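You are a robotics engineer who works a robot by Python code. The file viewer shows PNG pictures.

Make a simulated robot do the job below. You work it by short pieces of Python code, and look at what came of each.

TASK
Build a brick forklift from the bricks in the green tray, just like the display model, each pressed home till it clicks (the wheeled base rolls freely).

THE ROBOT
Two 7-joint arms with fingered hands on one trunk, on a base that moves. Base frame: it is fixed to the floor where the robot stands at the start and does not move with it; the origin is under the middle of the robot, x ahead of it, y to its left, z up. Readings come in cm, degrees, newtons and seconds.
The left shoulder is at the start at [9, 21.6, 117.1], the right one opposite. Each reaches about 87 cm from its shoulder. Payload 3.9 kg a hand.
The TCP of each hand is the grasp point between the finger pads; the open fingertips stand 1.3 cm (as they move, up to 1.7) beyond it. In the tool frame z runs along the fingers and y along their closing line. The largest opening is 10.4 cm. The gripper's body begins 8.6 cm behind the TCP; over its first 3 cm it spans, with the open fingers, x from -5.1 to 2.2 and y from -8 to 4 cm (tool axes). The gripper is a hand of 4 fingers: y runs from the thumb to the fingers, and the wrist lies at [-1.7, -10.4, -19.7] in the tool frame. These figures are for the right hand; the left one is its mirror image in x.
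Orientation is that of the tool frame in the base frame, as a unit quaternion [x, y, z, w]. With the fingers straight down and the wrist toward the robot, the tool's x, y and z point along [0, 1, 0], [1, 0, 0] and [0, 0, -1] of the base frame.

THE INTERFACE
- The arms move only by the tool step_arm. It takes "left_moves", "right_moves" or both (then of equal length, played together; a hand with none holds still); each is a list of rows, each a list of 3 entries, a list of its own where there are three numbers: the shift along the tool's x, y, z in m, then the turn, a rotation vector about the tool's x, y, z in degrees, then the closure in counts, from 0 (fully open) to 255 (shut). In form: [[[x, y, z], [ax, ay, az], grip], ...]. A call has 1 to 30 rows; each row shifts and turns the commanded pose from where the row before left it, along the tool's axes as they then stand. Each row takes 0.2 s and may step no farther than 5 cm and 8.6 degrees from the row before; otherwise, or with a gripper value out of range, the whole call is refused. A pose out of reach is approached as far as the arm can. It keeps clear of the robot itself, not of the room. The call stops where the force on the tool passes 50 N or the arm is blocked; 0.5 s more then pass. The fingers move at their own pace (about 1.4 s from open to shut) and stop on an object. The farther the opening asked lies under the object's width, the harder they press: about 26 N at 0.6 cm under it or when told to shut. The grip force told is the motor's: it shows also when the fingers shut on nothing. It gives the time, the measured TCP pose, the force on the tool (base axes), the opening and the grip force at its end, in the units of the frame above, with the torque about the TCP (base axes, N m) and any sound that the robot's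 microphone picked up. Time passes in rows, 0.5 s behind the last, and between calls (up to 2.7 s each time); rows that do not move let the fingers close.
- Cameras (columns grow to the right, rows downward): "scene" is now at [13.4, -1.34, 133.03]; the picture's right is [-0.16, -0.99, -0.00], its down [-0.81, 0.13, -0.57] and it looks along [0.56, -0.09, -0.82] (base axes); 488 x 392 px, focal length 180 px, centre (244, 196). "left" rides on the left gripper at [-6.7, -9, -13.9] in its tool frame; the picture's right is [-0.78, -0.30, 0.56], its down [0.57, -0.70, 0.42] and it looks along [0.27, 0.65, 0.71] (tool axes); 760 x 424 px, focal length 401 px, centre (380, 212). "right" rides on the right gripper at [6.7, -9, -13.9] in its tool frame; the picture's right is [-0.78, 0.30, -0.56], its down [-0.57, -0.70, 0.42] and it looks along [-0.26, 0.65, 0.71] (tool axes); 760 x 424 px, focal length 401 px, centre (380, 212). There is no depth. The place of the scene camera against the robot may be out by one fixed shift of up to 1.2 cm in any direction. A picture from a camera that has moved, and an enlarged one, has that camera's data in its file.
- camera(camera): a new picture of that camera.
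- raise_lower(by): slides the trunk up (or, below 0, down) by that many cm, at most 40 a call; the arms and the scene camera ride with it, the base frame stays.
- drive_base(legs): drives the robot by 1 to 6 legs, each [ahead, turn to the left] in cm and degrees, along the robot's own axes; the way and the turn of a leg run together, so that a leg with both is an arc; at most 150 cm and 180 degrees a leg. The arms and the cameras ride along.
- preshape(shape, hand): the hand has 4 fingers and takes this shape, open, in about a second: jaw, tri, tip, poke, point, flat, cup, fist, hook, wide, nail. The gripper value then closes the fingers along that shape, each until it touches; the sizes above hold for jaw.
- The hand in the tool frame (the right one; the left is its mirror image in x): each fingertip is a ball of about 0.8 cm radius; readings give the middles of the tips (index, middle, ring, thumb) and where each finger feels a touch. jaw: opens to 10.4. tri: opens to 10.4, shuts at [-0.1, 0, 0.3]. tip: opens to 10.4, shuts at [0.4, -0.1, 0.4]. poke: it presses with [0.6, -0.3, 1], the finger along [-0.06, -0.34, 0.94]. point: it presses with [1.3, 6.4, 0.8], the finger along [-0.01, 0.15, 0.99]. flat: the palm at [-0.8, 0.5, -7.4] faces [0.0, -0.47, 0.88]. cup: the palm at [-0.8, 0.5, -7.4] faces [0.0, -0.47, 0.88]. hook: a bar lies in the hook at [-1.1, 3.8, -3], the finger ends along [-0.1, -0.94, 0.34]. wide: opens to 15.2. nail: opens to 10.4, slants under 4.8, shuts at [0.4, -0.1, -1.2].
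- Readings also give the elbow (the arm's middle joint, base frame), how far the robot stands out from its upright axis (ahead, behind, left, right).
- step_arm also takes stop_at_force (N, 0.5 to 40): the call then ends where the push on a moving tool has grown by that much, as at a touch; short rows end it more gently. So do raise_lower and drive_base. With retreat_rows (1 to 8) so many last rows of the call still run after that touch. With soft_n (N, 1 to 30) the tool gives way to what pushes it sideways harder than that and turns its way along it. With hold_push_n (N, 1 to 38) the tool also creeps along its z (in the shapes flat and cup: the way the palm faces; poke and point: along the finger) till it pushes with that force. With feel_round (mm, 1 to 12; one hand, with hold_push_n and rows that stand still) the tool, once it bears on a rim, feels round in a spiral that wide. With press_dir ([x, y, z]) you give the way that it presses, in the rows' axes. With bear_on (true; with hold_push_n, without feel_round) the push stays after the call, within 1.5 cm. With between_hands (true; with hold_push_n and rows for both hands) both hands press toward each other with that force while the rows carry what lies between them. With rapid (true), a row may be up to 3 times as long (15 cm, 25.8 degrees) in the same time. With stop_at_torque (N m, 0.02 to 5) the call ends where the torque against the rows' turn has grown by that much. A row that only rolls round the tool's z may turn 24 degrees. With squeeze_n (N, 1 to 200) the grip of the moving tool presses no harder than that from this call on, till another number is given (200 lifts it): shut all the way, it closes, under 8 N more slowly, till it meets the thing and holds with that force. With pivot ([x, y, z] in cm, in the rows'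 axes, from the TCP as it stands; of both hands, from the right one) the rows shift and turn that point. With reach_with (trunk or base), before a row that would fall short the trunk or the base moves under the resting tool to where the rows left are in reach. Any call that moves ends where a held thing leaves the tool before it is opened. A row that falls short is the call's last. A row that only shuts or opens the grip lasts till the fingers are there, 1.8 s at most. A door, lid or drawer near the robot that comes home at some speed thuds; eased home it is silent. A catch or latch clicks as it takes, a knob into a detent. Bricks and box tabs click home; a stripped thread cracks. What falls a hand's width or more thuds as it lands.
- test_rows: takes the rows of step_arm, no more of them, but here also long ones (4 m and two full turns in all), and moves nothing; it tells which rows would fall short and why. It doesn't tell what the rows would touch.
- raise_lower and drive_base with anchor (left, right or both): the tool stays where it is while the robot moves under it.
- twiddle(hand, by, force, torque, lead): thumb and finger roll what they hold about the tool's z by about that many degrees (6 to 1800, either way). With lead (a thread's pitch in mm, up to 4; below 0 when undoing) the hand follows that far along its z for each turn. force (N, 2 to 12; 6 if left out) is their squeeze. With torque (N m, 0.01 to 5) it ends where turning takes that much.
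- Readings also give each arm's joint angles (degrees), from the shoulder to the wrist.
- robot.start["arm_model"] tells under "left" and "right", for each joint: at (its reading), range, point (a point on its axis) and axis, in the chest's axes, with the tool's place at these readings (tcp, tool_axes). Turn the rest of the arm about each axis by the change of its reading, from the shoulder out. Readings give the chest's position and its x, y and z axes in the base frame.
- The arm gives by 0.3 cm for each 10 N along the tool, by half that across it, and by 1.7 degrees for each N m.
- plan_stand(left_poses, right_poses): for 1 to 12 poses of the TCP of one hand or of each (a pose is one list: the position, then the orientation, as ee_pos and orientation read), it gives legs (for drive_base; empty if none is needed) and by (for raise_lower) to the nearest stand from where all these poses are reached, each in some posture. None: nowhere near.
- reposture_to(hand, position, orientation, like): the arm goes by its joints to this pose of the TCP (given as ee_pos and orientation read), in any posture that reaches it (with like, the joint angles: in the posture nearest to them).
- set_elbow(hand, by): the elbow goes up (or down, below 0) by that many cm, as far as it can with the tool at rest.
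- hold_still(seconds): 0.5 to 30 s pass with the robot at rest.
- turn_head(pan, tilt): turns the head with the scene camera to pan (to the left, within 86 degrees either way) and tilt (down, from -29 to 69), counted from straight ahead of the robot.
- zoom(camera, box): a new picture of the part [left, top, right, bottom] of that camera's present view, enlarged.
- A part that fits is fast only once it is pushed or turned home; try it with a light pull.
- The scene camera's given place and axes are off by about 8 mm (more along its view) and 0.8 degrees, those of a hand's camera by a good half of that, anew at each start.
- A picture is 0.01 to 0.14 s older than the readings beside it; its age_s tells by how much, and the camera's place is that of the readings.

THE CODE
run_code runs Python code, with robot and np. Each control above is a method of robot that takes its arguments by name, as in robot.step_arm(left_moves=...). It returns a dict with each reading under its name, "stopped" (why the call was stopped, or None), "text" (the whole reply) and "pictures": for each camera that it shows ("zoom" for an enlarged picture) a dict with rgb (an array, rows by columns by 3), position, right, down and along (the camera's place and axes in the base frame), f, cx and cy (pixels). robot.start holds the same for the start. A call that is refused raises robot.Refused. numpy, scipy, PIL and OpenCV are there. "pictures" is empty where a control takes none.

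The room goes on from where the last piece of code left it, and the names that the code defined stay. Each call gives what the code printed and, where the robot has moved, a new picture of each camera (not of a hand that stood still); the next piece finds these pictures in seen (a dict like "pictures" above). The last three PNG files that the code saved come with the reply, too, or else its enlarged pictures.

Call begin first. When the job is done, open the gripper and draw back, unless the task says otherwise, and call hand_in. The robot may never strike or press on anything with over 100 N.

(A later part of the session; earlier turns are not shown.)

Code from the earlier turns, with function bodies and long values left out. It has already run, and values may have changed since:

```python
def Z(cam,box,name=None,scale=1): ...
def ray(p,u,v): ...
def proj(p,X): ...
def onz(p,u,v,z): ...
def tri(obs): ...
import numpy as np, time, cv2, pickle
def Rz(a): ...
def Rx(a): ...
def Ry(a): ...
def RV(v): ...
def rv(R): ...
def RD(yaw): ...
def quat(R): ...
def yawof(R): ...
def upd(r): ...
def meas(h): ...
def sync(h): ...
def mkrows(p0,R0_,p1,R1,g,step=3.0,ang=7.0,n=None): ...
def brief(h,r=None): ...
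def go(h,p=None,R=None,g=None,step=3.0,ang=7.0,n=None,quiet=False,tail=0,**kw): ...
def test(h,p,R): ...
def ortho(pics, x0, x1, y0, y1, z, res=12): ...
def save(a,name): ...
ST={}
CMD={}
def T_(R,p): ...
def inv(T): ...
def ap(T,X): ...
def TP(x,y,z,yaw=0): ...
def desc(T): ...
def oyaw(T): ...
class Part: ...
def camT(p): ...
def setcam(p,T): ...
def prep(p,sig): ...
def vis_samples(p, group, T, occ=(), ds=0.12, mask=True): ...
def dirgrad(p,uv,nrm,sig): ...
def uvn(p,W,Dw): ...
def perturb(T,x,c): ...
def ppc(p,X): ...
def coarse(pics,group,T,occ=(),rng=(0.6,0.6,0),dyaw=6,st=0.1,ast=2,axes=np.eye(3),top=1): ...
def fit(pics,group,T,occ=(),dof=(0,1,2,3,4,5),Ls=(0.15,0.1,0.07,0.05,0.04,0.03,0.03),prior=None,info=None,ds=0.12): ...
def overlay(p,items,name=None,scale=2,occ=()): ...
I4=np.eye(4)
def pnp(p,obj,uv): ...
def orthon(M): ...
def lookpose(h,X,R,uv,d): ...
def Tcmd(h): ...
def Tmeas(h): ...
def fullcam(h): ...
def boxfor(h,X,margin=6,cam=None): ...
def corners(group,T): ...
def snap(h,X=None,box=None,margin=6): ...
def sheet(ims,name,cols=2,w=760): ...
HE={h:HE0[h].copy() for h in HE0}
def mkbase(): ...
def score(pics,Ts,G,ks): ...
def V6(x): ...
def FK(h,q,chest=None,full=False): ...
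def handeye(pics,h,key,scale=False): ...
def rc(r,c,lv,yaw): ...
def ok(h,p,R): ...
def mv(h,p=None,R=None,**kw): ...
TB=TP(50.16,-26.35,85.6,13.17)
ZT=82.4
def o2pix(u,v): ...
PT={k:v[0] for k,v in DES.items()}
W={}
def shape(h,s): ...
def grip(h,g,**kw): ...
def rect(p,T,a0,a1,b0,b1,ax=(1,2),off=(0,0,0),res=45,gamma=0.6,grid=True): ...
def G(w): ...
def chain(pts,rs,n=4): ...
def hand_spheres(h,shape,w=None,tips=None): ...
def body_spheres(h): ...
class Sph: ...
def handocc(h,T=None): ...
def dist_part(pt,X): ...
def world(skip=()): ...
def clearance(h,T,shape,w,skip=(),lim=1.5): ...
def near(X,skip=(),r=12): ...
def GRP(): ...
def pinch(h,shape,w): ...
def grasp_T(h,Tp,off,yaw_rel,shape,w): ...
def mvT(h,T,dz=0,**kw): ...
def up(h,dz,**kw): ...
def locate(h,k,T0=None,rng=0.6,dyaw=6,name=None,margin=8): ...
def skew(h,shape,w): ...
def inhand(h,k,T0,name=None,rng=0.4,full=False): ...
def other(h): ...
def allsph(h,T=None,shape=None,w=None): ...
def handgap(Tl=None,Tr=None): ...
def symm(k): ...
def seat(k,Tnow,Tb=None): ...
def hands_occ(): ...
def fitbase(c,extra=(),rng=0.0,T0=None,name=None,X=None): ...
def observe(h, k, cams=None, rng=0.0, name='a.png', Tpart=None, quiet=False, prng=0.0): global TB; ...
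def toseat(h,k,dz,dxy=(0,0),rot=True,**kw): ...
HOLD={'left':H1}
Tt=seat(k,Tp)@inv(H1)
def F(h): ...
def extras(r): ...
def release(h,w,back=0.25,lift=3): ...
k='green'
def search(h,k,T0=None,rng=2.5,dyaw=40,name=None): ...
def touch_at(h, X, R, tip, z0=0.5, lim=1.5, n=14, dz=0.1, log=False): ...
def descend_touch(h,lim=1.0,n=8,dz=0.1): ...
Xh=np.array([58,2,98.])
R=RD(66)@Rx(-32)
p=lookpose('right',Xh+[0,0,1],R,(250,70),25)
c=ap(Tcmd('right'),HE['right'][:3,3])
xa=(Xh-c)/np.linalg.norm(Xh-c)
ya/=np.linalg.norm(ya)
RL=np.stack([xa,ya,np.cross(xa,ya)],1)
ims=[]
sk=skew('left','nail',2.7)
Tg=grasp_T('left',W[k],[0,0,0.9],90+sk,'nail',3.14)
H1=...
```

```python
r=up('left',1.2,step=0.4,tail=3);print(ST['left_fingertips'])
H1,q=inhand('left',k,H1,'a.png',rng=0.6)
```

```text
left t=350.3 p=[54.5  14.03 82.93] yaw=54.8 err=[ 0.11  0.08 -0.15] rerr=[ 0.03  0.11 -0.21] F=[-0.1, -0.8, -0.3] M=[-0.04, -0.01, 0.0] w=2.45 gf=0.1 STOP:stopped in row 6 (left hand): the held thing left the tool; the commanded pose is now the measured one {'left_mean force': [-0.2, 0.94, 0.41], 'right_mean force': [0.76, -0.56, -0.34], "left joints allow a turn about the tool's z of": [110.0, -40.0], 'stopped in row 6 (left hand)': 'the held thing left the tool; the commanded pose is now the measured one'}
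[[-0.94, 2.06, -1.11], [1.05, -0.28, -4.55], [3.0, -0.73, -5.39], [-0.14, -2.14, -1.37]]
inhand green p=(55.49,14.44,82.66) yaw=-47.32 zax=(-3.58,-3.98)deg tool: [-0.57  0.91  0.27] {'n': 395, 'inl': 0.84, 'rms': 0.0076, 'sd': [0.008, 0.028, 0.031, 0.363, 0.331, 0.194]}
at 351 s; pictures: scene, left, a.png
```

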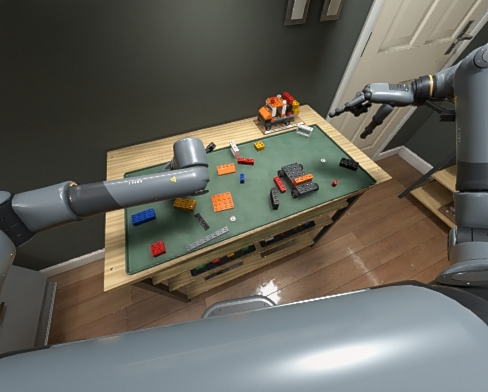

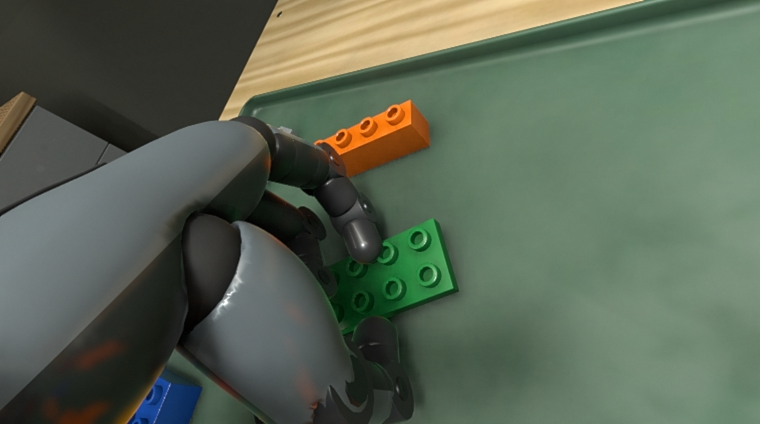

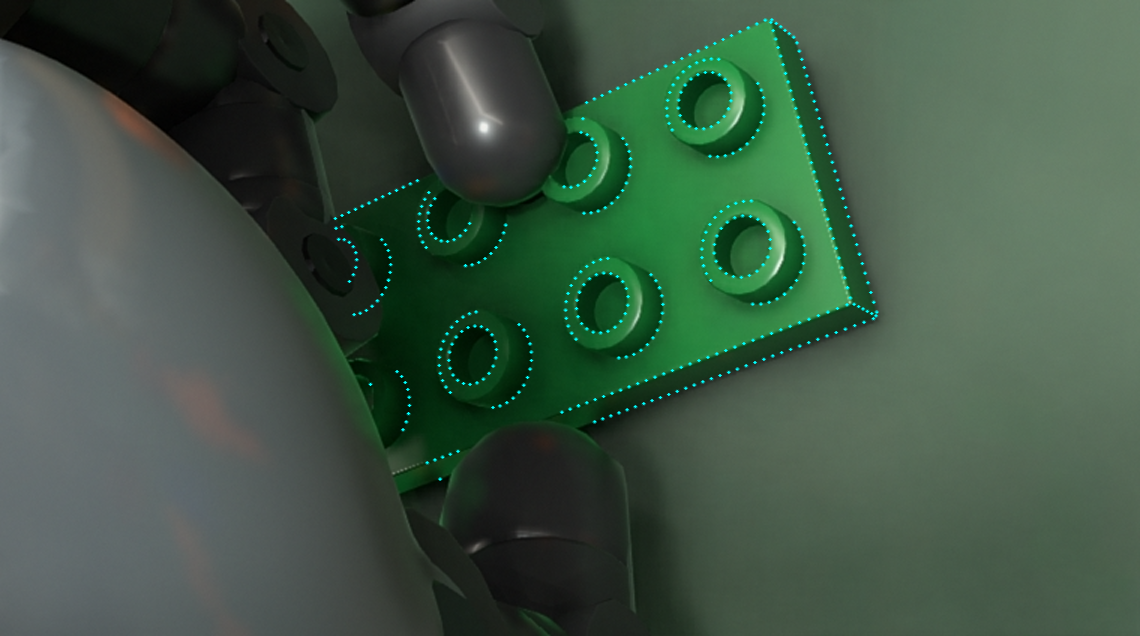

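```python
up('left',-0.45,step=0.15,tail=2)
r=grip('left',G(4.6),tail=3)
H1,q=inhand('left',k,TP(0,0,-0.45)@H1,'a.png',rng=0.9)
up('left',0.5,step=0.25,tail=2)
H1,q=inhand('left',k,TP(0,0,0.5)@H1,'b.png',rng=0.6)
```

```text
left t=353.9 p=[54.36 14.06 82.67] yaw=54.8 err=[-0.14  0.03  0.19] rerr=[ 0.11 -0.03 -0.  ] F=[0.3, 0.8, 1.6] M=[-0.01, -0.06, 0.03] w=2.44 gf=0.0 {'left_mean force': [0.94, 0.29, 0.96], 'right_mean force': [-0.19, 0.16, -0.53], "left joints allow a turn about the tool's z of": [110.0, -40.0]}
left t=355.4 p=[54.34 14.08 82.63] yaw=54.8 err=[-0.16  0.05  0.15] rerr=[ 0.03  0.11 -0.  ] F=[-1.1, 0.0, 0.5] M=[0.02, -0.01, 0.03] w=4.6 gf=0.1 {'left_mean force': [0.16, -0.06, 0.22], 'right_mean force': [-0.02, -0.04, -0.03], "left joints allow a turn about the tool's z of": [110.0, -40.0]}
inhand green p=(55.44,14.27,82.35) yaw=-47.37 zax=(0.18,0.28)deg tool: [-0.63  0.74  0.13] {'n': 469, 'inl': 0.88, 'rms': 0.0075, 'sd': [0.007, 0.024, 0.028, 0.292, 0.284, 0.168]}
left t=358.4 p=[54.55 14.02 83.  ] yaw=54.8 err=[ 0.05 -0.01  0.02] rerr=[ 0.03  0.11 -0.  ] F=[0.0, -0.1, 1.2] M=[0.01, 0.0, -0.01] w=4.6 gf=0.1 {'left_mean force': [0.36, 0.08, 0.08], 'right_mean force': [-0.2, 0.02, 0.05], "left joints allow a turn about the tool's z of": [110.0, -40.0]}
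inhand green p=(55.35,14.20,82.37) yaw=-47.34 zax=(0.24,0.28)deg tool: [-0.59  0.63  0.61] {'n': 493, 'inl': 0.88, 'rms': 0.0072, 'sd': [0.006, 0.022, 0.027, 0.287, 0.284, 0.158]}
at 359 s; pictures: scene, left, a.png, b.png
```

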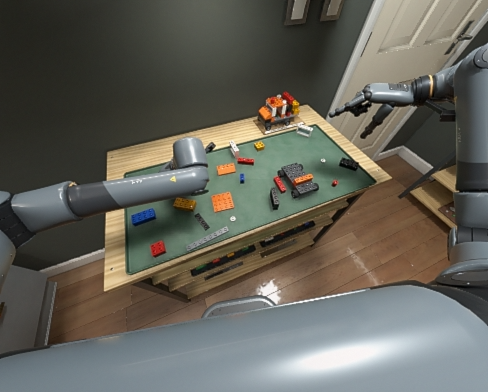

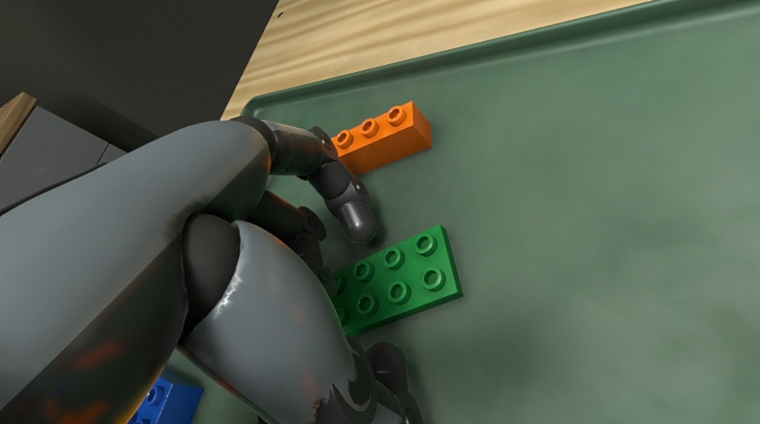

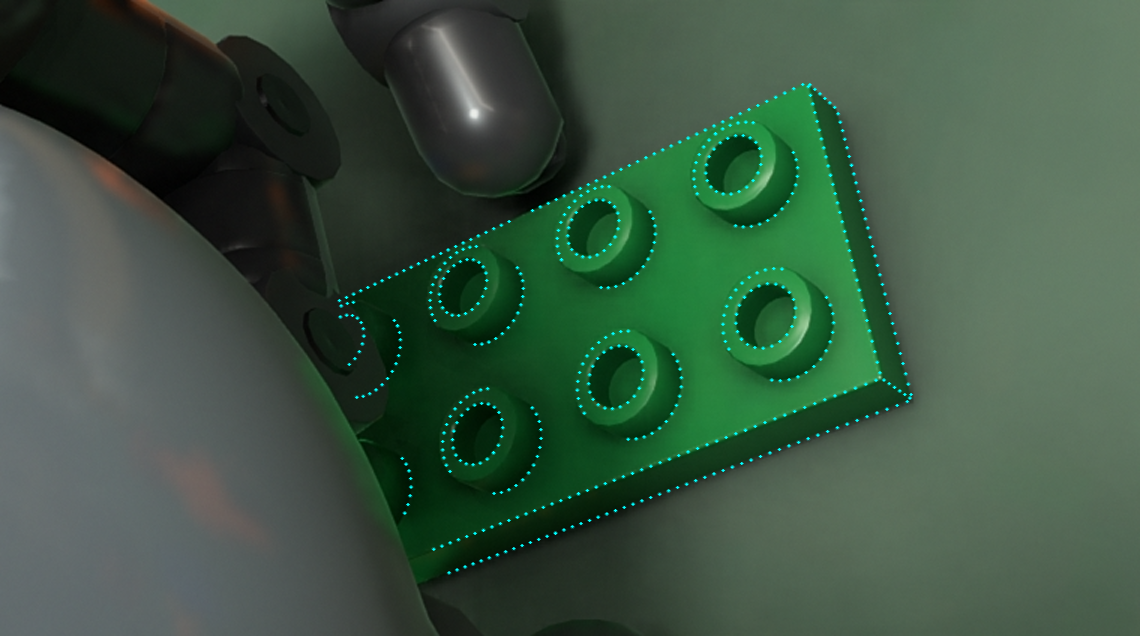

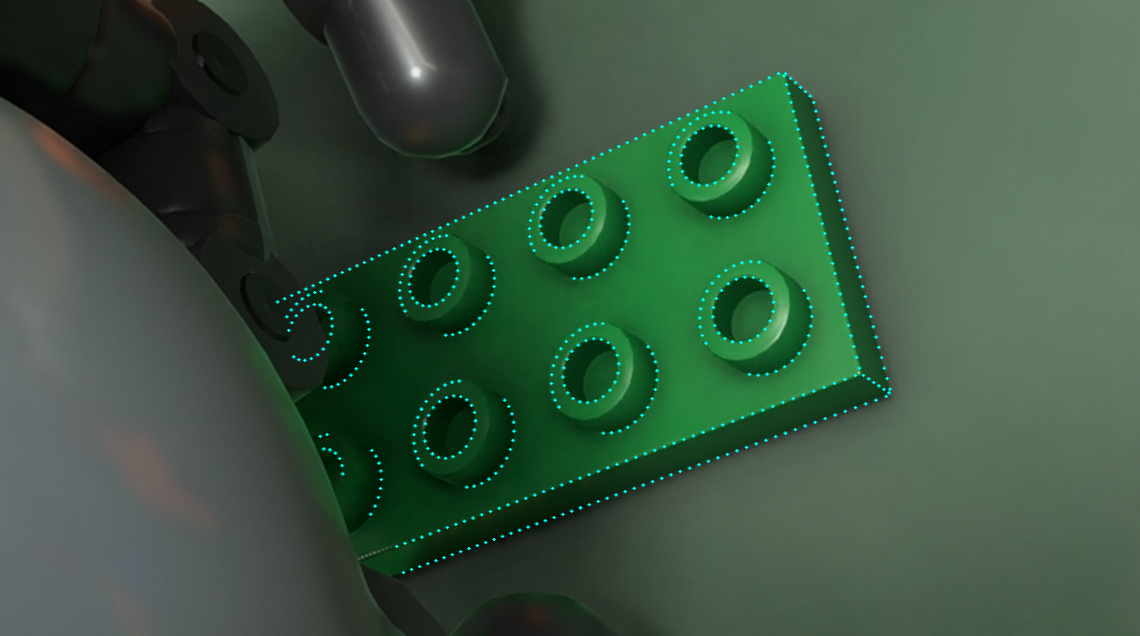

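```python
def flat(T): return TP(*T[:3,3],oyaw(T))
def servo_part(h,k,fn,tol=0.05,n=4,dz=0):
    for i in range(n):
        mvT(h,fn(W[k]),dz,step=0.4,quiet=True,tail=2)
        T,q=locate(h,k,rng=0.2,dyaw=2);W[k]=T
        e=fn(W[k])[:3,3]+[0,0,dz]-CMD[h][0]
        if np.abs(e).max()<tol: break
    print('servo err',np.round(e,3),F(h))
W[k]=flat(Tcmd('left')@H1)
def nail_T(h,Tp,off,yaw_rel,w):
    # off[2] = height of the nails' underside above the part's underside
    s=1 if h=='right' else -1
    R=RD(oyaw(Tp)+yaw_rel);return T_(R,ap(Tp,off)-R@np.array([s*(0.44+0.015*w),-0.1,-0.38]))
fn=lambda T:nail_T('left',T,[0,0,0.22],90+sk,3.14)
mvT('left',fn(W[k]),0.9,quiet=True,tail=1);grip('left',G(3.9),quiet=True)
servo_part('left',k,fn,n=1,dz=0.5)
servo_part('left',k,fn)
r=grip('left',G(2.3),squeeze_n=1.5,tail=4);print(ST['left_fingertips'])
H1,q=inhand('left',k,inv(Tcmd('left'))@W[k],'a.png',rng=0.3)
r=up('left',1.2,step=0.4,tail=3);print(ST['left_fingertips'])
H1,q=inhand('left',k,H1,'b.png',rng=0.6)
```

```text
locate green p=(55.37,14.26,82.43) yaw=-47.50 zax=(0.00,0.00)deg {'n': 430, 'inl': 0.88, 'rms': 0.0064, 'sd': [0.005, 0.016, 0.024, 0.132]}
servo err [0.02 0.06 0.06] [-0.04  0.   -0.26]
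locate green p=(55.40,14.18,82.43) yaw=-47.16 zax=(0.00,0.00)deg {'n': 421, 'inl': 0.9, 'rms': 0.0065, 'sd': [0.005, 0.016, 0.024, 0.136]}
locate green p=(55.36,14.25,82.47) yaw=-47.36 zax=(0.00,0.00)deg {'n': 414, 'inl': 0.89, 'rms': 0.007, 'sd': [0.005, 0.017, 0.025, 0.139]}
locate green p=(55.32,14.31,82.50) yaw=-47.54 zax=(0.00,0.00)deg {'n': 414, 'inl': 0.9, 'rms': 0.0069, 'sd': [0.005, 0.017, 0.024, 0.139]}
locate green p=(55.44,14.29,82.45) yaw=-47.23 zax=(0.00,0.00)deg {'n': 430, 'inl': 0.88, 'rms': 0.0063, 'sd': [0.005, 0.016, 0.024, 0.13]}
servo err [ 0.11 -0.02 -0.06] [-0.15  0.56  0.36]
left t=371.9 p=[54.86 14.52 82.32] yaw=52.8 err=[-0.14 -0.16 -0.02] rerr=[ 0.14  0.07 -0.2 ] F=[0.8, -0.4, 0.7] M=[0.0, -0.02, -0.02] w=2.62 gf=1.1 {'left_mean force': [0.46, 0.39, 0.69], 'left_touch': [[-0.54, 1.47, -0.56], None, None, [0.06, -1.71, -0.64]], 'right_mean force': [0.13, 0.11, 0.17], "left joints allow a turn about the tool's z of": [100.0, -50.0]}
[[-0.83, 1.82, -1.2], [1.09, -0.42, -4.83], [3.0, -0.62, -5.68], [-0.01, -2.28, -1.31]]
inhand green p=(55.34,14.21,82.45) yaw=-46.19 zax=(0.64,0.66)deg tool: [-0.56 -0.17 -0.11] {'n': 401, 'inl': 0.88, 'rms': 0.0071, 'sd': [0.008, 0.024, 0.03, 0.312, 0.341, 0.173]}
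left t=374.5 p=[54.86 14.77 83.56] yaw=52.8 err=[-0.14  0.09  0.02] rerr=[ 0.07  0.22 -0.2 ] F=[0.8, 1.1, -0.3] M=[0.01, 0.04, -0.02] w=2.39 gf=1.8 {'left_mean force': [-0.09, 0.21, 0.36], 'left_touch': [[-0.96, 1.41, -0.47], None, None, [-0.1, -1.76, -0.46]], 'right_mean force': [-0.13, 0.15, 0.21], "left joints allow a turn about the tool's z of": [100.0, -50.0]}
[[-0.88, 1.71, -1.25], [1.09, -0.42, -4.83], [3.0, -0.62, -5.68], [-0.01, -2.3, -1.27]]
inhand green p=(55.37,14.24,83.54) yaw=-46.18 zax=(3.79,0.95)deg tool: [-0.56 -0.12  0.  ] {'n': 403, 'inl': 0.87, 'rms': 0.007, 'sd': [0.008, 0.023, 0.029, 0.303, 0.345, 0.176]}
at 375 s; pictures: scene, left, a.png, b.png
```

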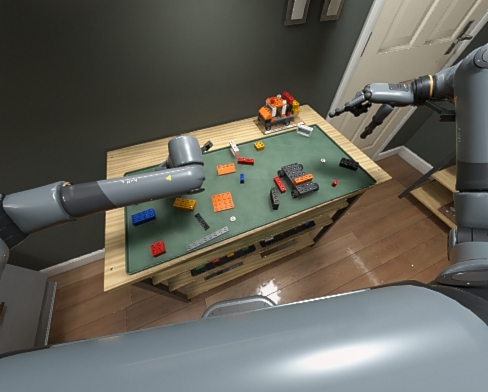

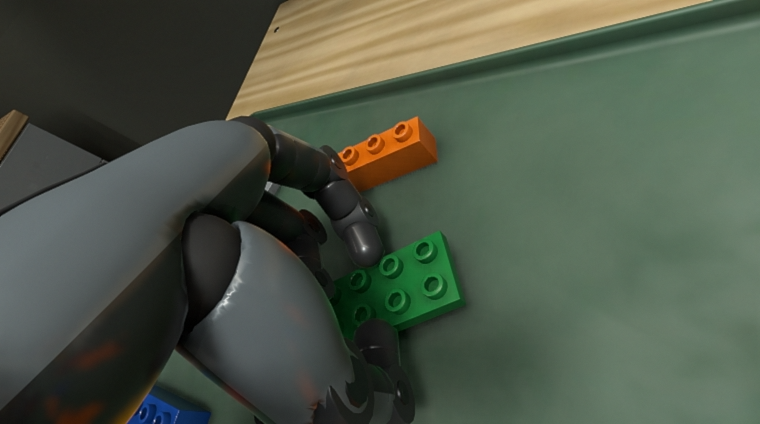

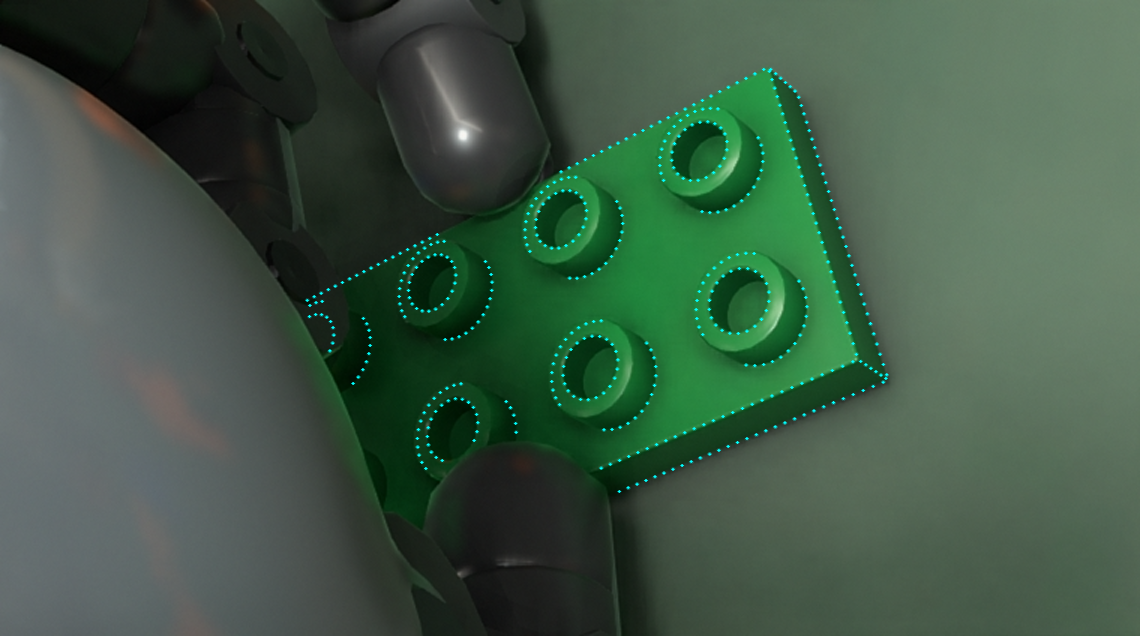

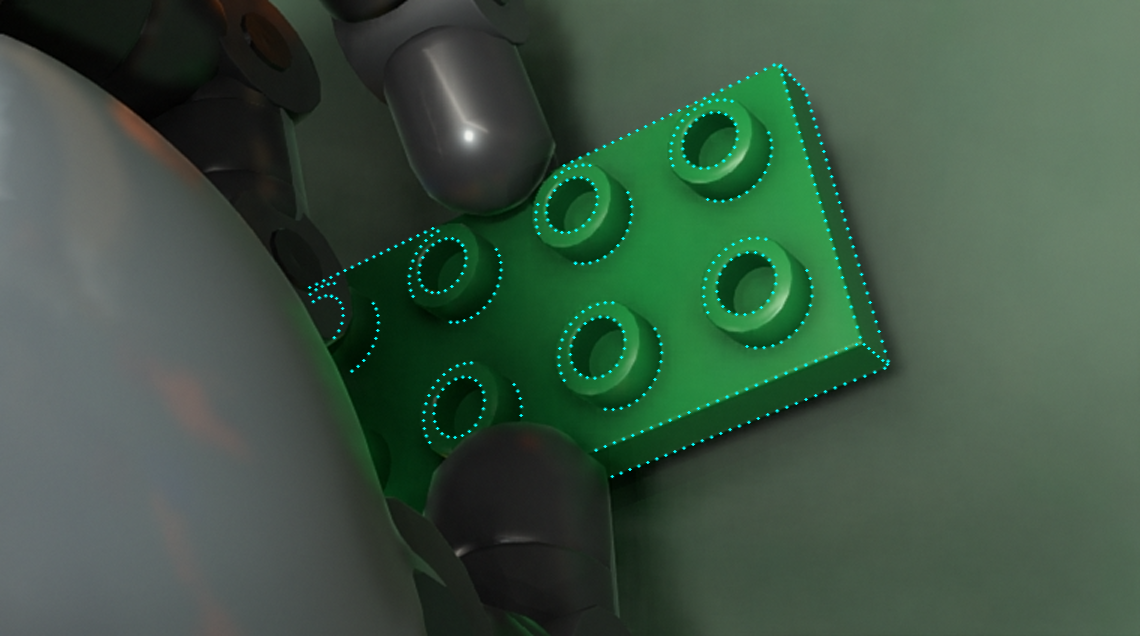

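```python
for i in range(2):
    r=upd(robot.hold_still(seconds=6));print(ST['clock'],ST['left_gripper_width'],ST['left_grasp_force'],r.get('left_touch'))
    H1,q=inhand('left',k,H1,'b.png',rng=0.2)
```

```text
382.9 2.31 0.1 None
inhand green p=(55.35,14.33,82.51) yaw=-46.63 zax=(0.15,0.25)deg tool: [-0.49 -0.07  1.04] {'n': 414, 'inl': 0.91, 'rms': 0.0068, 'sd': [0.007, 0.024, 0.032, 0.307, 0.347, 0.15]}
390.0 2.31 0.0 None
inhand green p=(55.35,14.33,82.49) yaw=-46.64 zax=(0.09,0.21)deg tool: [-0.49 -0.07  1.05] {'n': 414, 'inl': 0.92, 'rms': 0.0063, 'sd': [0.007, 0.023, 0.031, 0.3, 0.344, 0.147]}
at 390 s; pictures: scene, b.png
```

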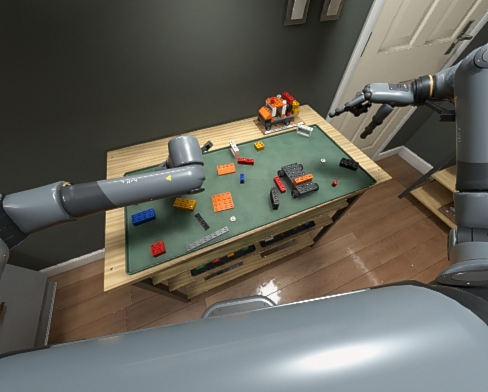

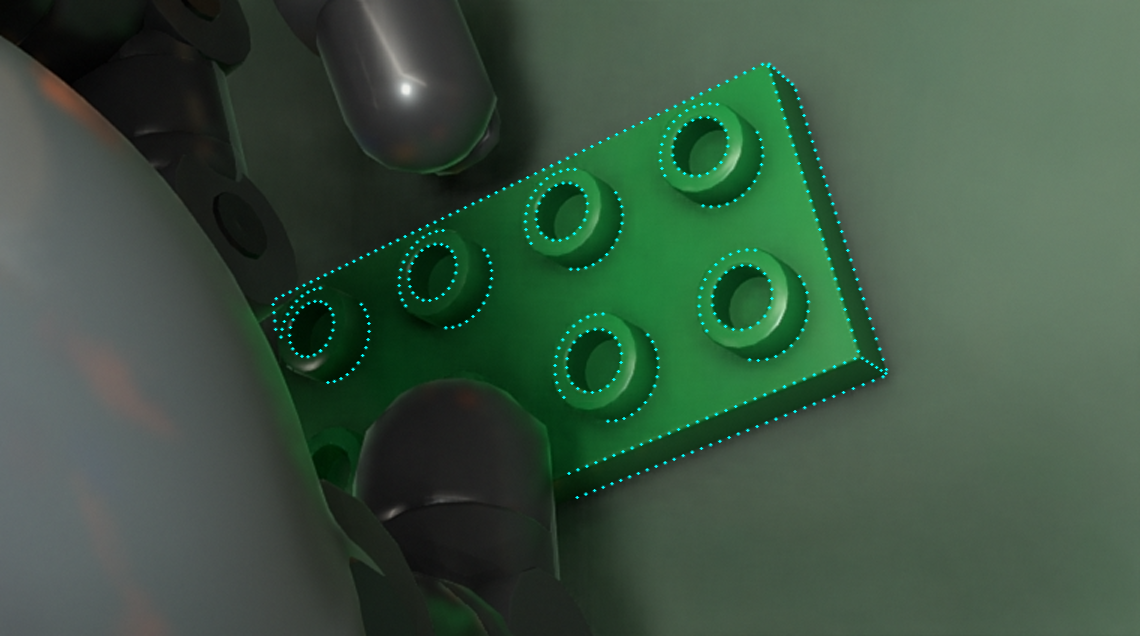

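```python
def trial(h,k,off,yaw_rel,wd,sq,ask,wopen=None,hold=6,tilt=0,lift=0.8):
    def fn(T):
        Tg=nail_T(h,T,off,yaw_rel,wd)
        if tilt:
            c=np.array([0,-0.1,-0.38]);Tg=Tg@T_(Rx(tilt),c-Rx(tilt)@c)
        return Tg
    grip(h,G(wopen or wd+0.8),quiet=True)
    mvT(h,fn(W[k]),0.8,quiet=True,tail=1,step=0.5)
    W[k],q=locate(h,k,rng=0.5)
    mvT(h,fn(W[k]),0.25,quiet=True,tail=2,step=0.3)
    W[k],q=locate(h,k,rng=0.2,dyaw=2)
    if off[2]<0.03:
        mvT(h,fn(W[k]),0.2,quiet=True,tail=1);descend_touch(h,lim=0.6,dz=0.07)
    else: mvT(h,fn(W[k]),0,quiet=True,tail=2)
    H=inv(Tcmd(h))@W[k]
    r=grip(h,G(ask),squeeze_n=sq,tail=4,quiet=True);print('closed',ST[h+'_gripper_width'],ST[h+'_grasp_force'],F(h),ST[h+'_fingertips'][::3],r.get(h+'_touch'))
    H,q=inhand(h,k,H,'a.png',rng=0.3)
    r=up(h,lift,step=0.3,tail=3,quiet=True);print('lifted',ST[h+'_gripper_width'],ST[h+'_grasp_force'],ST[h+'_fingertips'][::3],r.get(h+'_touch'))
    H,q=inhand(h,k,H,'b.png',rng=0.5)
    if hold:
        r=upd(robot.hold_still(seconds=hold));print('held',ST[h+'_gripper_width'],ST[h+'_grasp_force'],ST[h+'_fingertips'][::3],r.get(h+'_touch'))
        H,q=inhand(h,k,H,'b.png',rng=0.3)
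    HOLD[h]=H;return H
W[k]=flat(Tcmd('left')@H1)
H1=trial('left',k,[0,0,0],90+sk,3.14,1.5,2.0)
```

```text
locate green p=(55.33,14.38,82.45) yaw=-46.55 zax=(0.00,0.00)deg {'n': 431, 'inl': 0.88, 'rms': 0.0066, 'sd': [0.005, 0.017, 0.025, 0.133]}
locate green p=(55.36,14.43,82.38) yaw=-46.98 zax=(0.00,0.00)deg {'n': 424, 'inl': 0.88, 'rms': 0.0071, 'sd': [0.005, 0.017, 0.024, 0.137]}
touch after 3 F [-0.04  0.38  1.1 ] M [-0.01, -0.05, 0.01] {}
closed 2.5 1.7 [ 0.24 -0.06  2.13] [[-0.86, 1.79, -1.21], [-0.02, -2.28, -1.28]] [[-0.38, 1.38, -0.58], None, None, [0.04, -1.76, -0.41]]
inhand green p=(55.29,14.43,82.24) yaw=-46.06 zax=(0.26,0.15)deg tool: [-0.44 -0.14 -0.25] {'n': 388, 'inl': 0.86, 'rms': 0.0065, 'sd': [0.008, 0.024, 0.029, 0.323, 0.357, 0.183]}
lifted 2.41 1.0 [[-0.86, 1.79, -1.21], [0.07, -2.25, -1.35]] [[-0.76, 1.34, -0.48], None, None, [-0.1, -1.67, -0.46]]
inhand green p=(55.37,14.39,82.83) yaw=-46.00 zax=(1.79,-0.15)deg tool: [-0.52 -0.12 -0.04] {'n': 403, 'inl': 0.86, 'rms': 0.007, 'sd': [0.008, 0.024, 0.029, 0.323, 0.355, 0.177]}
held 2.36 1.5 [[-0.96, 1.58, -1.22], [0.05, -2.2, -1.36]] None
inhand green p=(55.46,14.47,82.82) yaw=-46.09 zax=(1.14,-0.92)deg tool: [-0.55 -0.01 -0.03] {'n': 387, 'inl': 0.86, 'rms': 0.0068, 'sd': [0.008, 0.024, 0.03, 0.329, 0.358, 0.184]}
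at 412 s; pictures: scene, left, a.png, b.png
```

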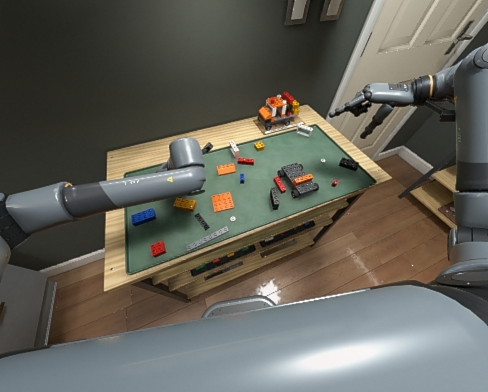

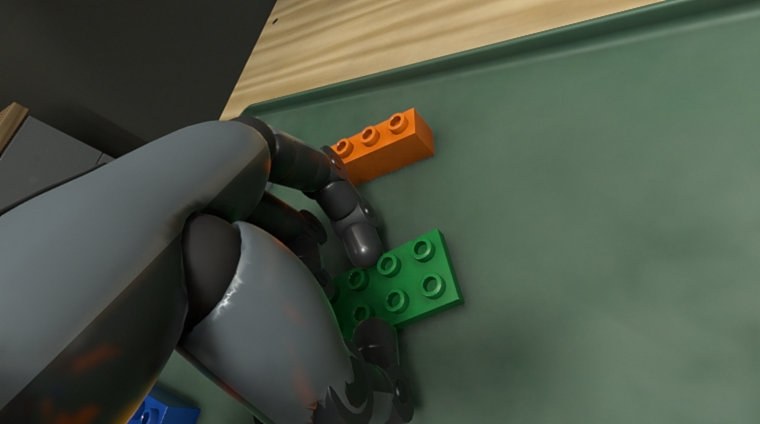

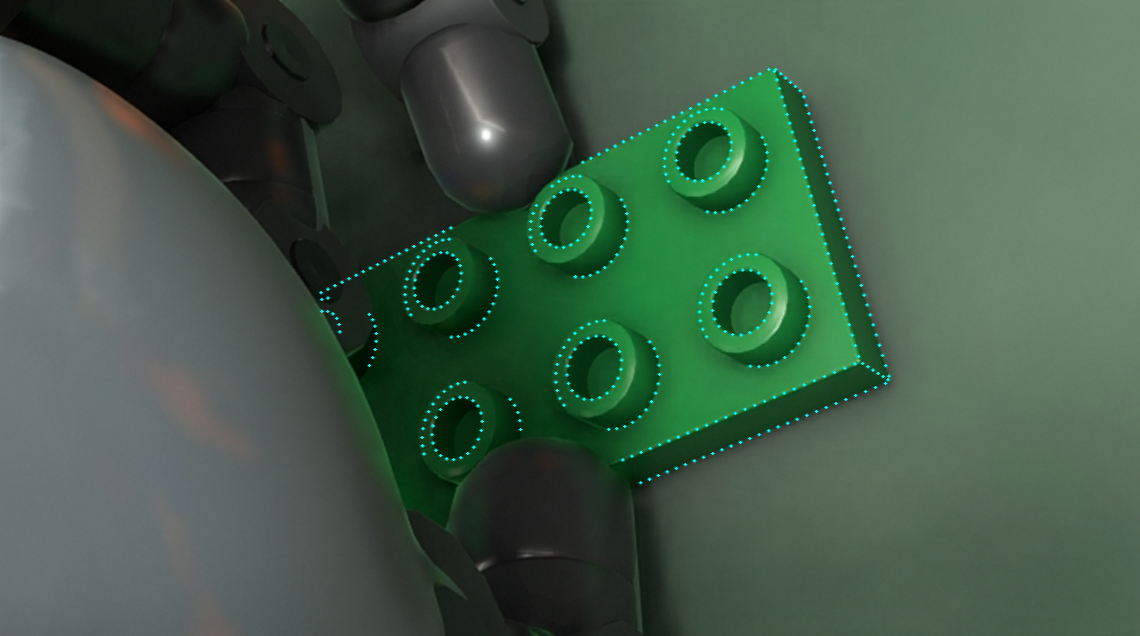

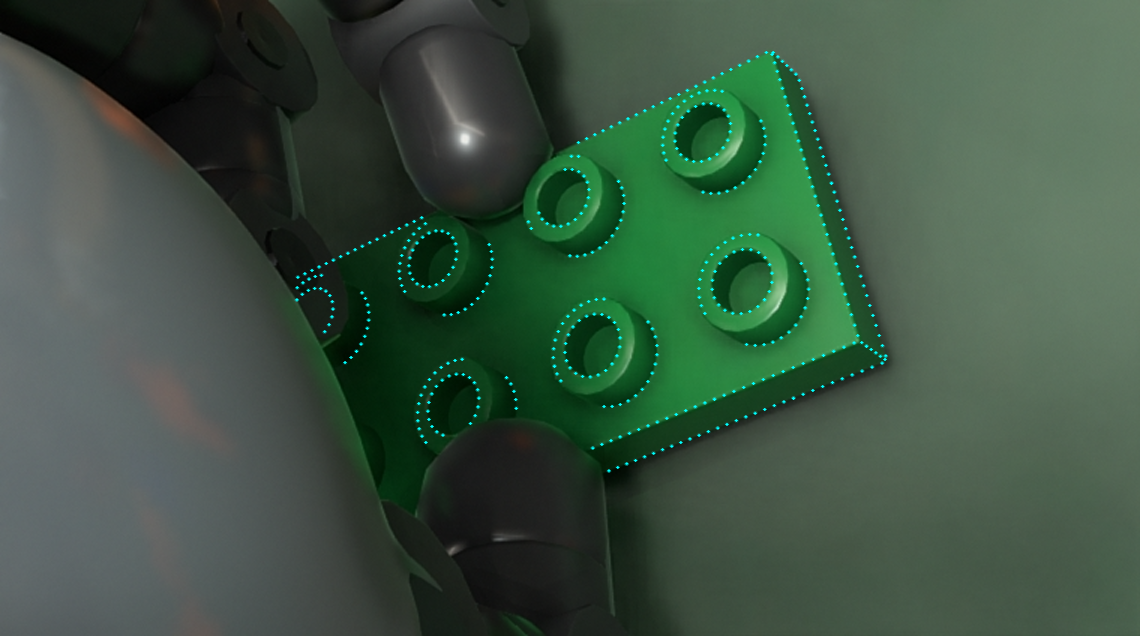

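```python
for i in range(3):
    p=CMD['left'][0].copy()
    go('left',p+[-1,-1,0],step=0.7,quiet=True);r=go('left',p,step=0.7,tail=15,quiet=True)
    print(ST['clock'],ST['left_gripper_width'],ST['left_grasp_force'],ST['left_fingertips'][::3],r.get('left_touch'))
    H1,q=inhand('left',k,H1,'b.png',rng=0.2)
```

```text
418.9 2.36 1.2 [[-0.96, 1.58, -1.22], [0.05, -2.2, -1.36]] None
inhand green p=(55.47,14.47,82.82) yaw=-46.10 zax=(1.16,-1.01)deg tool: [-0.55 -0.   -0.03] {'n': 387, 'inl': 0.87, 'rms': 0.0075, 'sd': [0.008, 0.024, 0.029, 0.328, 0.36, 0.187]}
425.0 2.36 1.5 [[-0.96, 1.58, -1.22], [0.05, -2.2, -1.36]] None
inhand green p=(55.47,14.47,82.82) yaw=-46.11 zax=(1.14,-1.02)deg tool: [-0.55 -0.   -0.03] {'n': 387, 'inl': 0.87, 'rms': 0.0072, 'sd': [0.008, 0.024, 0.029, 0.329, 0.361, 0.186]}
431.0 2.36 1.4 [[-0.96, 1.58, -1.22], [0.05, -2.2, -1.36]] None
inhand green p=(55.47,14.47,82.82) yaw=-46.11 zax=(1.11,-1.04)deg tool: [-0.55 -0.   -0.03] {'n': 387, 'inl': 0.87, 'rms': 0.0076, 'sd': [0.008, 0.024, 0.029, 0.331, 0.36, 0.187]}
at 431 s; pictures: scene, b.png
```

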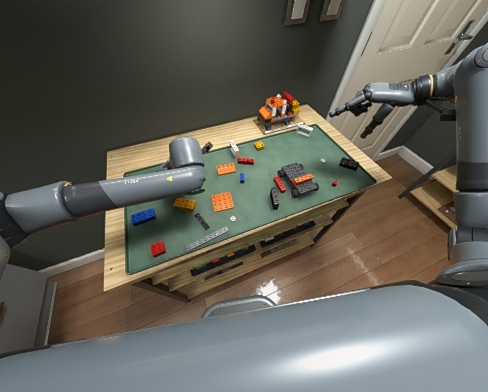

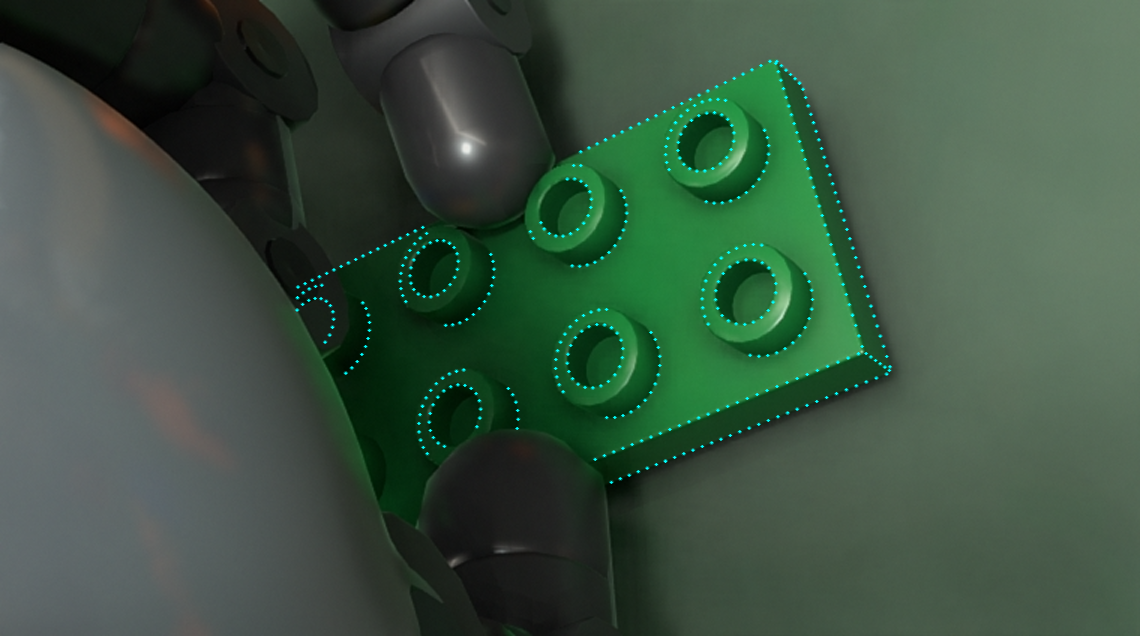

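```python
HOLD['left']=H1
Xs=ap(TB,[3.2,0,0.5]);R=RD(70)@Rx(-22);p=lookpose('right',Xs,R,(200,150),34);print(p)
mv('right',p,R,quiet=True)
up('left',2.6,step=0.6,quiet=True)
mv('left',[54,12,CMD['left'][0][2]],RD(-10),step=1,ang=4,quiet=True)
mv('left',[54,4,CMD['left'][0][2]],RD(-67),step=1,ang=4,quiet=True)
H1,q=inhand('left',k,H1,None,rng=0.2);HOLD['left']=H1
Tt=seat(k,Tcmd('left')@H1)@inv(H1);print(desc(Tt),yawof(Tt[:3,:3]),handgap(Tl=Tt),clearance('left',Tt,'nail',2.4,skip=(k,)))
mv('left',[54,-8,87.2],step=1.2,quiet=True)
mvT('left',Tt,1.6,step=1.2,tail=2)
d,a=observe('left',k,['left','right'],rng=0.4)
```

```text
[ 59.45 -43.68  94.18]
left t=441.9 p=[54.06  9.59 85.42] yaw=-27.2 err=[0.06 5.59 0.03] rerr=[ 0.05 -0.23 39.77] F=[-0.2, -0.4, 0.1] M=[-0.05, 0.0, -0.05] w=2.36 gf=1.5 STOP:stopped in row 6 (left hand): the held thing left the tool; the commanded pose is now the measured one {'left_touch': [[-0.8, 1.24, -0.5], None, None, None], "left joints allow a turn about the tool's z of": [210.0, -120.0], 'stopped in row 6 (left hand)': 'the held thing left the tool; the commanded pose is now the measured one'}
Traceback (most recent call last):
  File "code50", line 7, in <module>
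    mv('left',[54,4,CMD['left'][0][2]],RD(-67),step=1,ang=4,quiet=True)
    ~~^^^^^^^^^^^^^^^^^^^^^^^^^^^^^^^^^^^^^^^^^^^^^^^^^^^^^^^^^^^^^^^^^
  File "code18", line 10, in mv
    if r['stopped'] and 'stop_at_force' not in kw: raise RuntimeError('stopped')
                                                   ^^^^^^^^^^^^^^^^^^^^^^^^^^^^^
RuntimeError: stopped
at 442 s; pictures: scene, right, left
```

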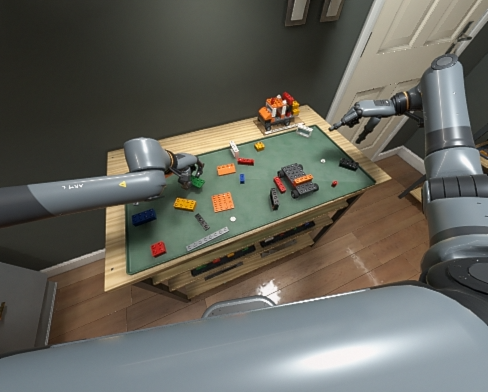

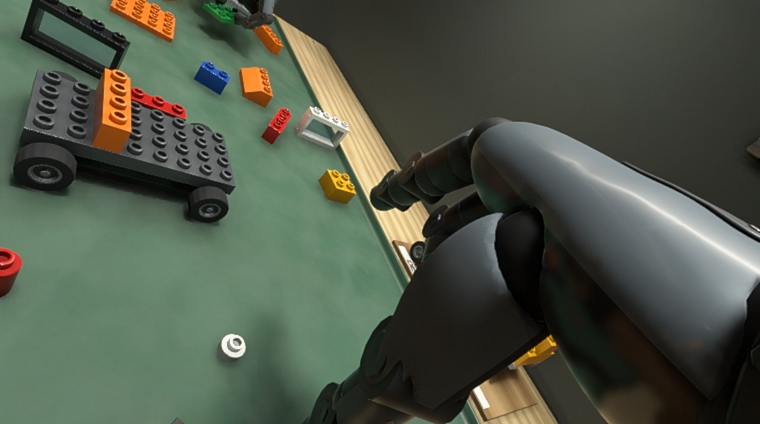

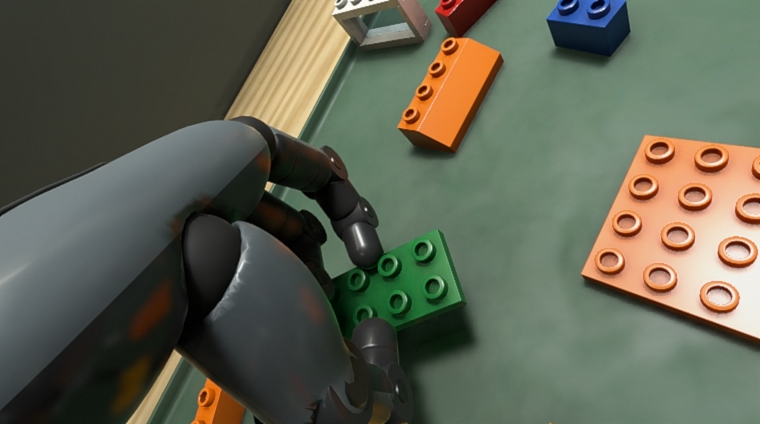

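```python
H1,q=inhand('left',k,H1,'a.png',rng=0.2);HOLD['left']=H1;print(ST['left_fingertips'])
```

```text
inhand green p=(53.83,9.09,85.36) yaw=-126.80 zax=(-4.61,1.05)deg tool: [-0.55  0.03  0.06] {'n': 388, 'inl': 0.86, 'rms': 0.0063, 'sd': [0.023, 0.007, 0.027, 0.363, 0.365, 0.186]}
[[-0.96, 1.58, -1.22], [1.12, -0.4, -4.94], [2.92, -0.56, -5.72], [0.05, -2.2, -1.36]]
at 444 s; pictures: a.png
```

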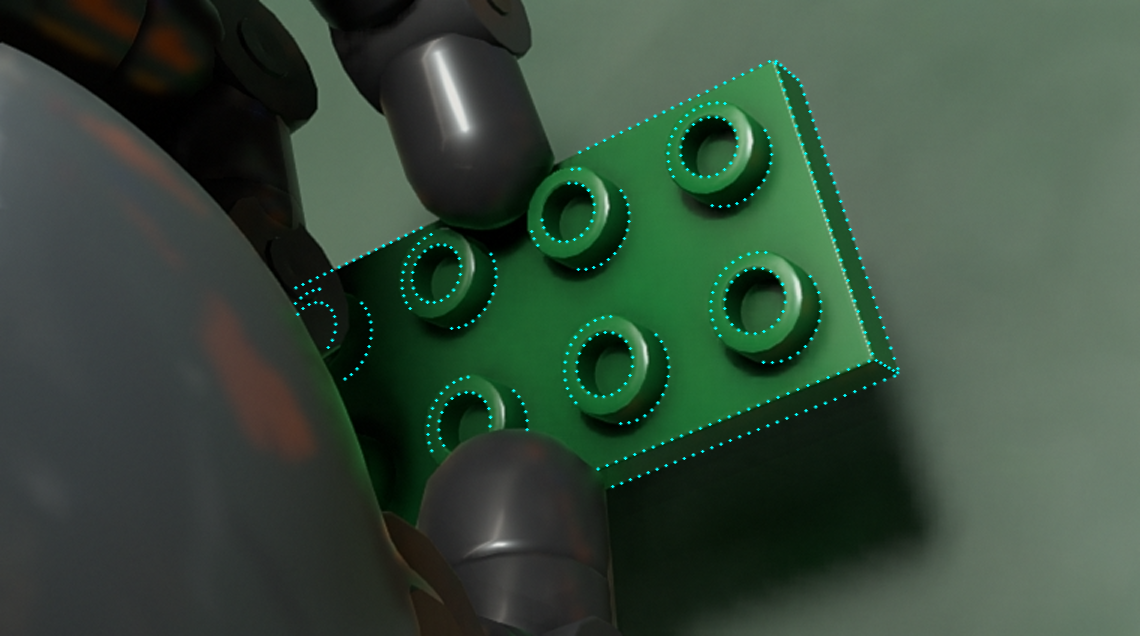

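```python
def setdown(h,k,wopen):
    T=Tcmd(h)@HOLD[h];low=corners([(PT[k],I4)],T)[:,2].min()
    up(h,-(low-ZT-0.15),step=0.5,quiet=True,tail=1);descend_touch(h,lim=0.6,n=6)
    T=flat(Tcmd(h)@HOLD[h]);T[2,3]=ZT
    grip(h,G(wopen),quiet=True,tail=1);up(h,0.8,step=0.3,quiet=True,tail=2)
    W[k],q=locate(h,k,T,rng=0.8,dyaw=10)
setdown('left',k,4.2)
def shake(h,k,n=2):
    for i in range(n):
        p,R=CMD[h];T=Tcmd(h)
        go(h,p+[-0.5,-1.5,0],Rz(-25)@R,step=1,ang=4,quiet=True);r=go(h,p,R,step=1,ang=4,tail=5,quiet=True)
        print(ST['clock'],ST[h+'_gripper_width'],ST[h+'_grasp_force'],ST[h+'_fingertips'][::3],r.get(h+'_touch'))
        HOLD[h],q=inhand(h,k,HOLD[h],'b.png',rng=0.2)
H1=trial('left',k,[0.8,0,0],90+sk,3.14,1.5,1.5,hold=0)
shake('left',k)
```

```text
touch after 4 F [-0.37  0.65  1.38] M [-0.01, 0.01, 0.01] {}
locate green p=(53.81,9.10,82.40) yaw=-127.50 zax=(0.00,0.00)deg {'n': 467, 'inl': 0.87, 'rms': 0.007, 'sd': [0.015, 0.004, 0.023, 0.121]}
locate green p=(53.88,9.06,82.44) yaw=-127.17 zax=(0.00,0.00)deg {'n': 382, 'inl': 0.87, 'rms': 0.0075, 'sd': [0.021, 0.005, 0.029, 0.156]}
locate green p=(53.82,9.15,82.31) yaw=-127.31 zax=(0.00,0.00)deg {'n': 359, 'inl': 0.86, 'rms': 0.0074, 'sd': [0.023, 0.005, 0.031, 0.17]}
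touch after 3 F [0.01 0.22 0.76] M [0.0, 0.0, -0.03] {}
closed 2.67 1.2 [ 0.26 -0.61  1.65] [[-0.88, 2.06, -1.14], [-0.04, -2.14, -1.45]] None
inhand green p=(53.94,9.20,82.24) yaw=-125.77 zax=(0.13,-0.42)deg tool: [ 0.39  0.13 -0.32] {'n': 323, 'inl': 0.85, 'rms': 0.0077, 'sd': [0.033, 0.01, 0.038, 0.441, 0.371, 0.222]}
lifted 2.5 2.0 [[-0.93, 1.87, -1.19], [0.04, -2.2, -1.36]] [[-0.37, 1.52, -0.53], None, None, [-0.06, -1.65, -0.6]]
inhand green p=(53.85,9.17,82.81) yaw=-125.85 zax=(1.67,-1.55)deg tool: [ 0.32  0.07 -0.08] {'n': 332, 'inl': 0.84, 'rms': 0.0082, 'sd': [0.033, 0.01, 0.038, 0.419, 0.37, 0.209]}
472.0 2.51 1.7 [[-0.93, 1.87, -1.19], [0.04, -2.2, -1.36]] [[-0.72, 1.51, -0.55], None, None, [-0.21, -1.6, -0.47]]
inhand green p=(53.87,9.16,82.82) yaw=-126.23 zax=(0.88,-2.43)deg tool: [ 0.33  0.08 -0.1 ] {'n': 329, 'inl': 0.88, 'rms': 0.0078, 'sd': [0.032, 0.01, 0.037, 0.422, 0.372, 0.211]}
477.4 2.51 1.5 [[-0.93, 1.87, -1.19], [0.04, -2.2, -1.36]] [[-0.8, 1.52, -0.56], None, None, [-0.23, -1.56, -0.46]]
inhand green p=(53.87,9.16,82.81) yaw=-126.20 zax=(0.98,-2.44)deg tool: [ 0.33  0.08 -0.09] {'n': 329, 'inl': 0.82, 'rms': 0.0075, 'sd': [0.032, 0.01, 0.037, 0.423, 0.374, 0.213]}
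at 478 s; pictures: scene, left, a.png, b.png
```

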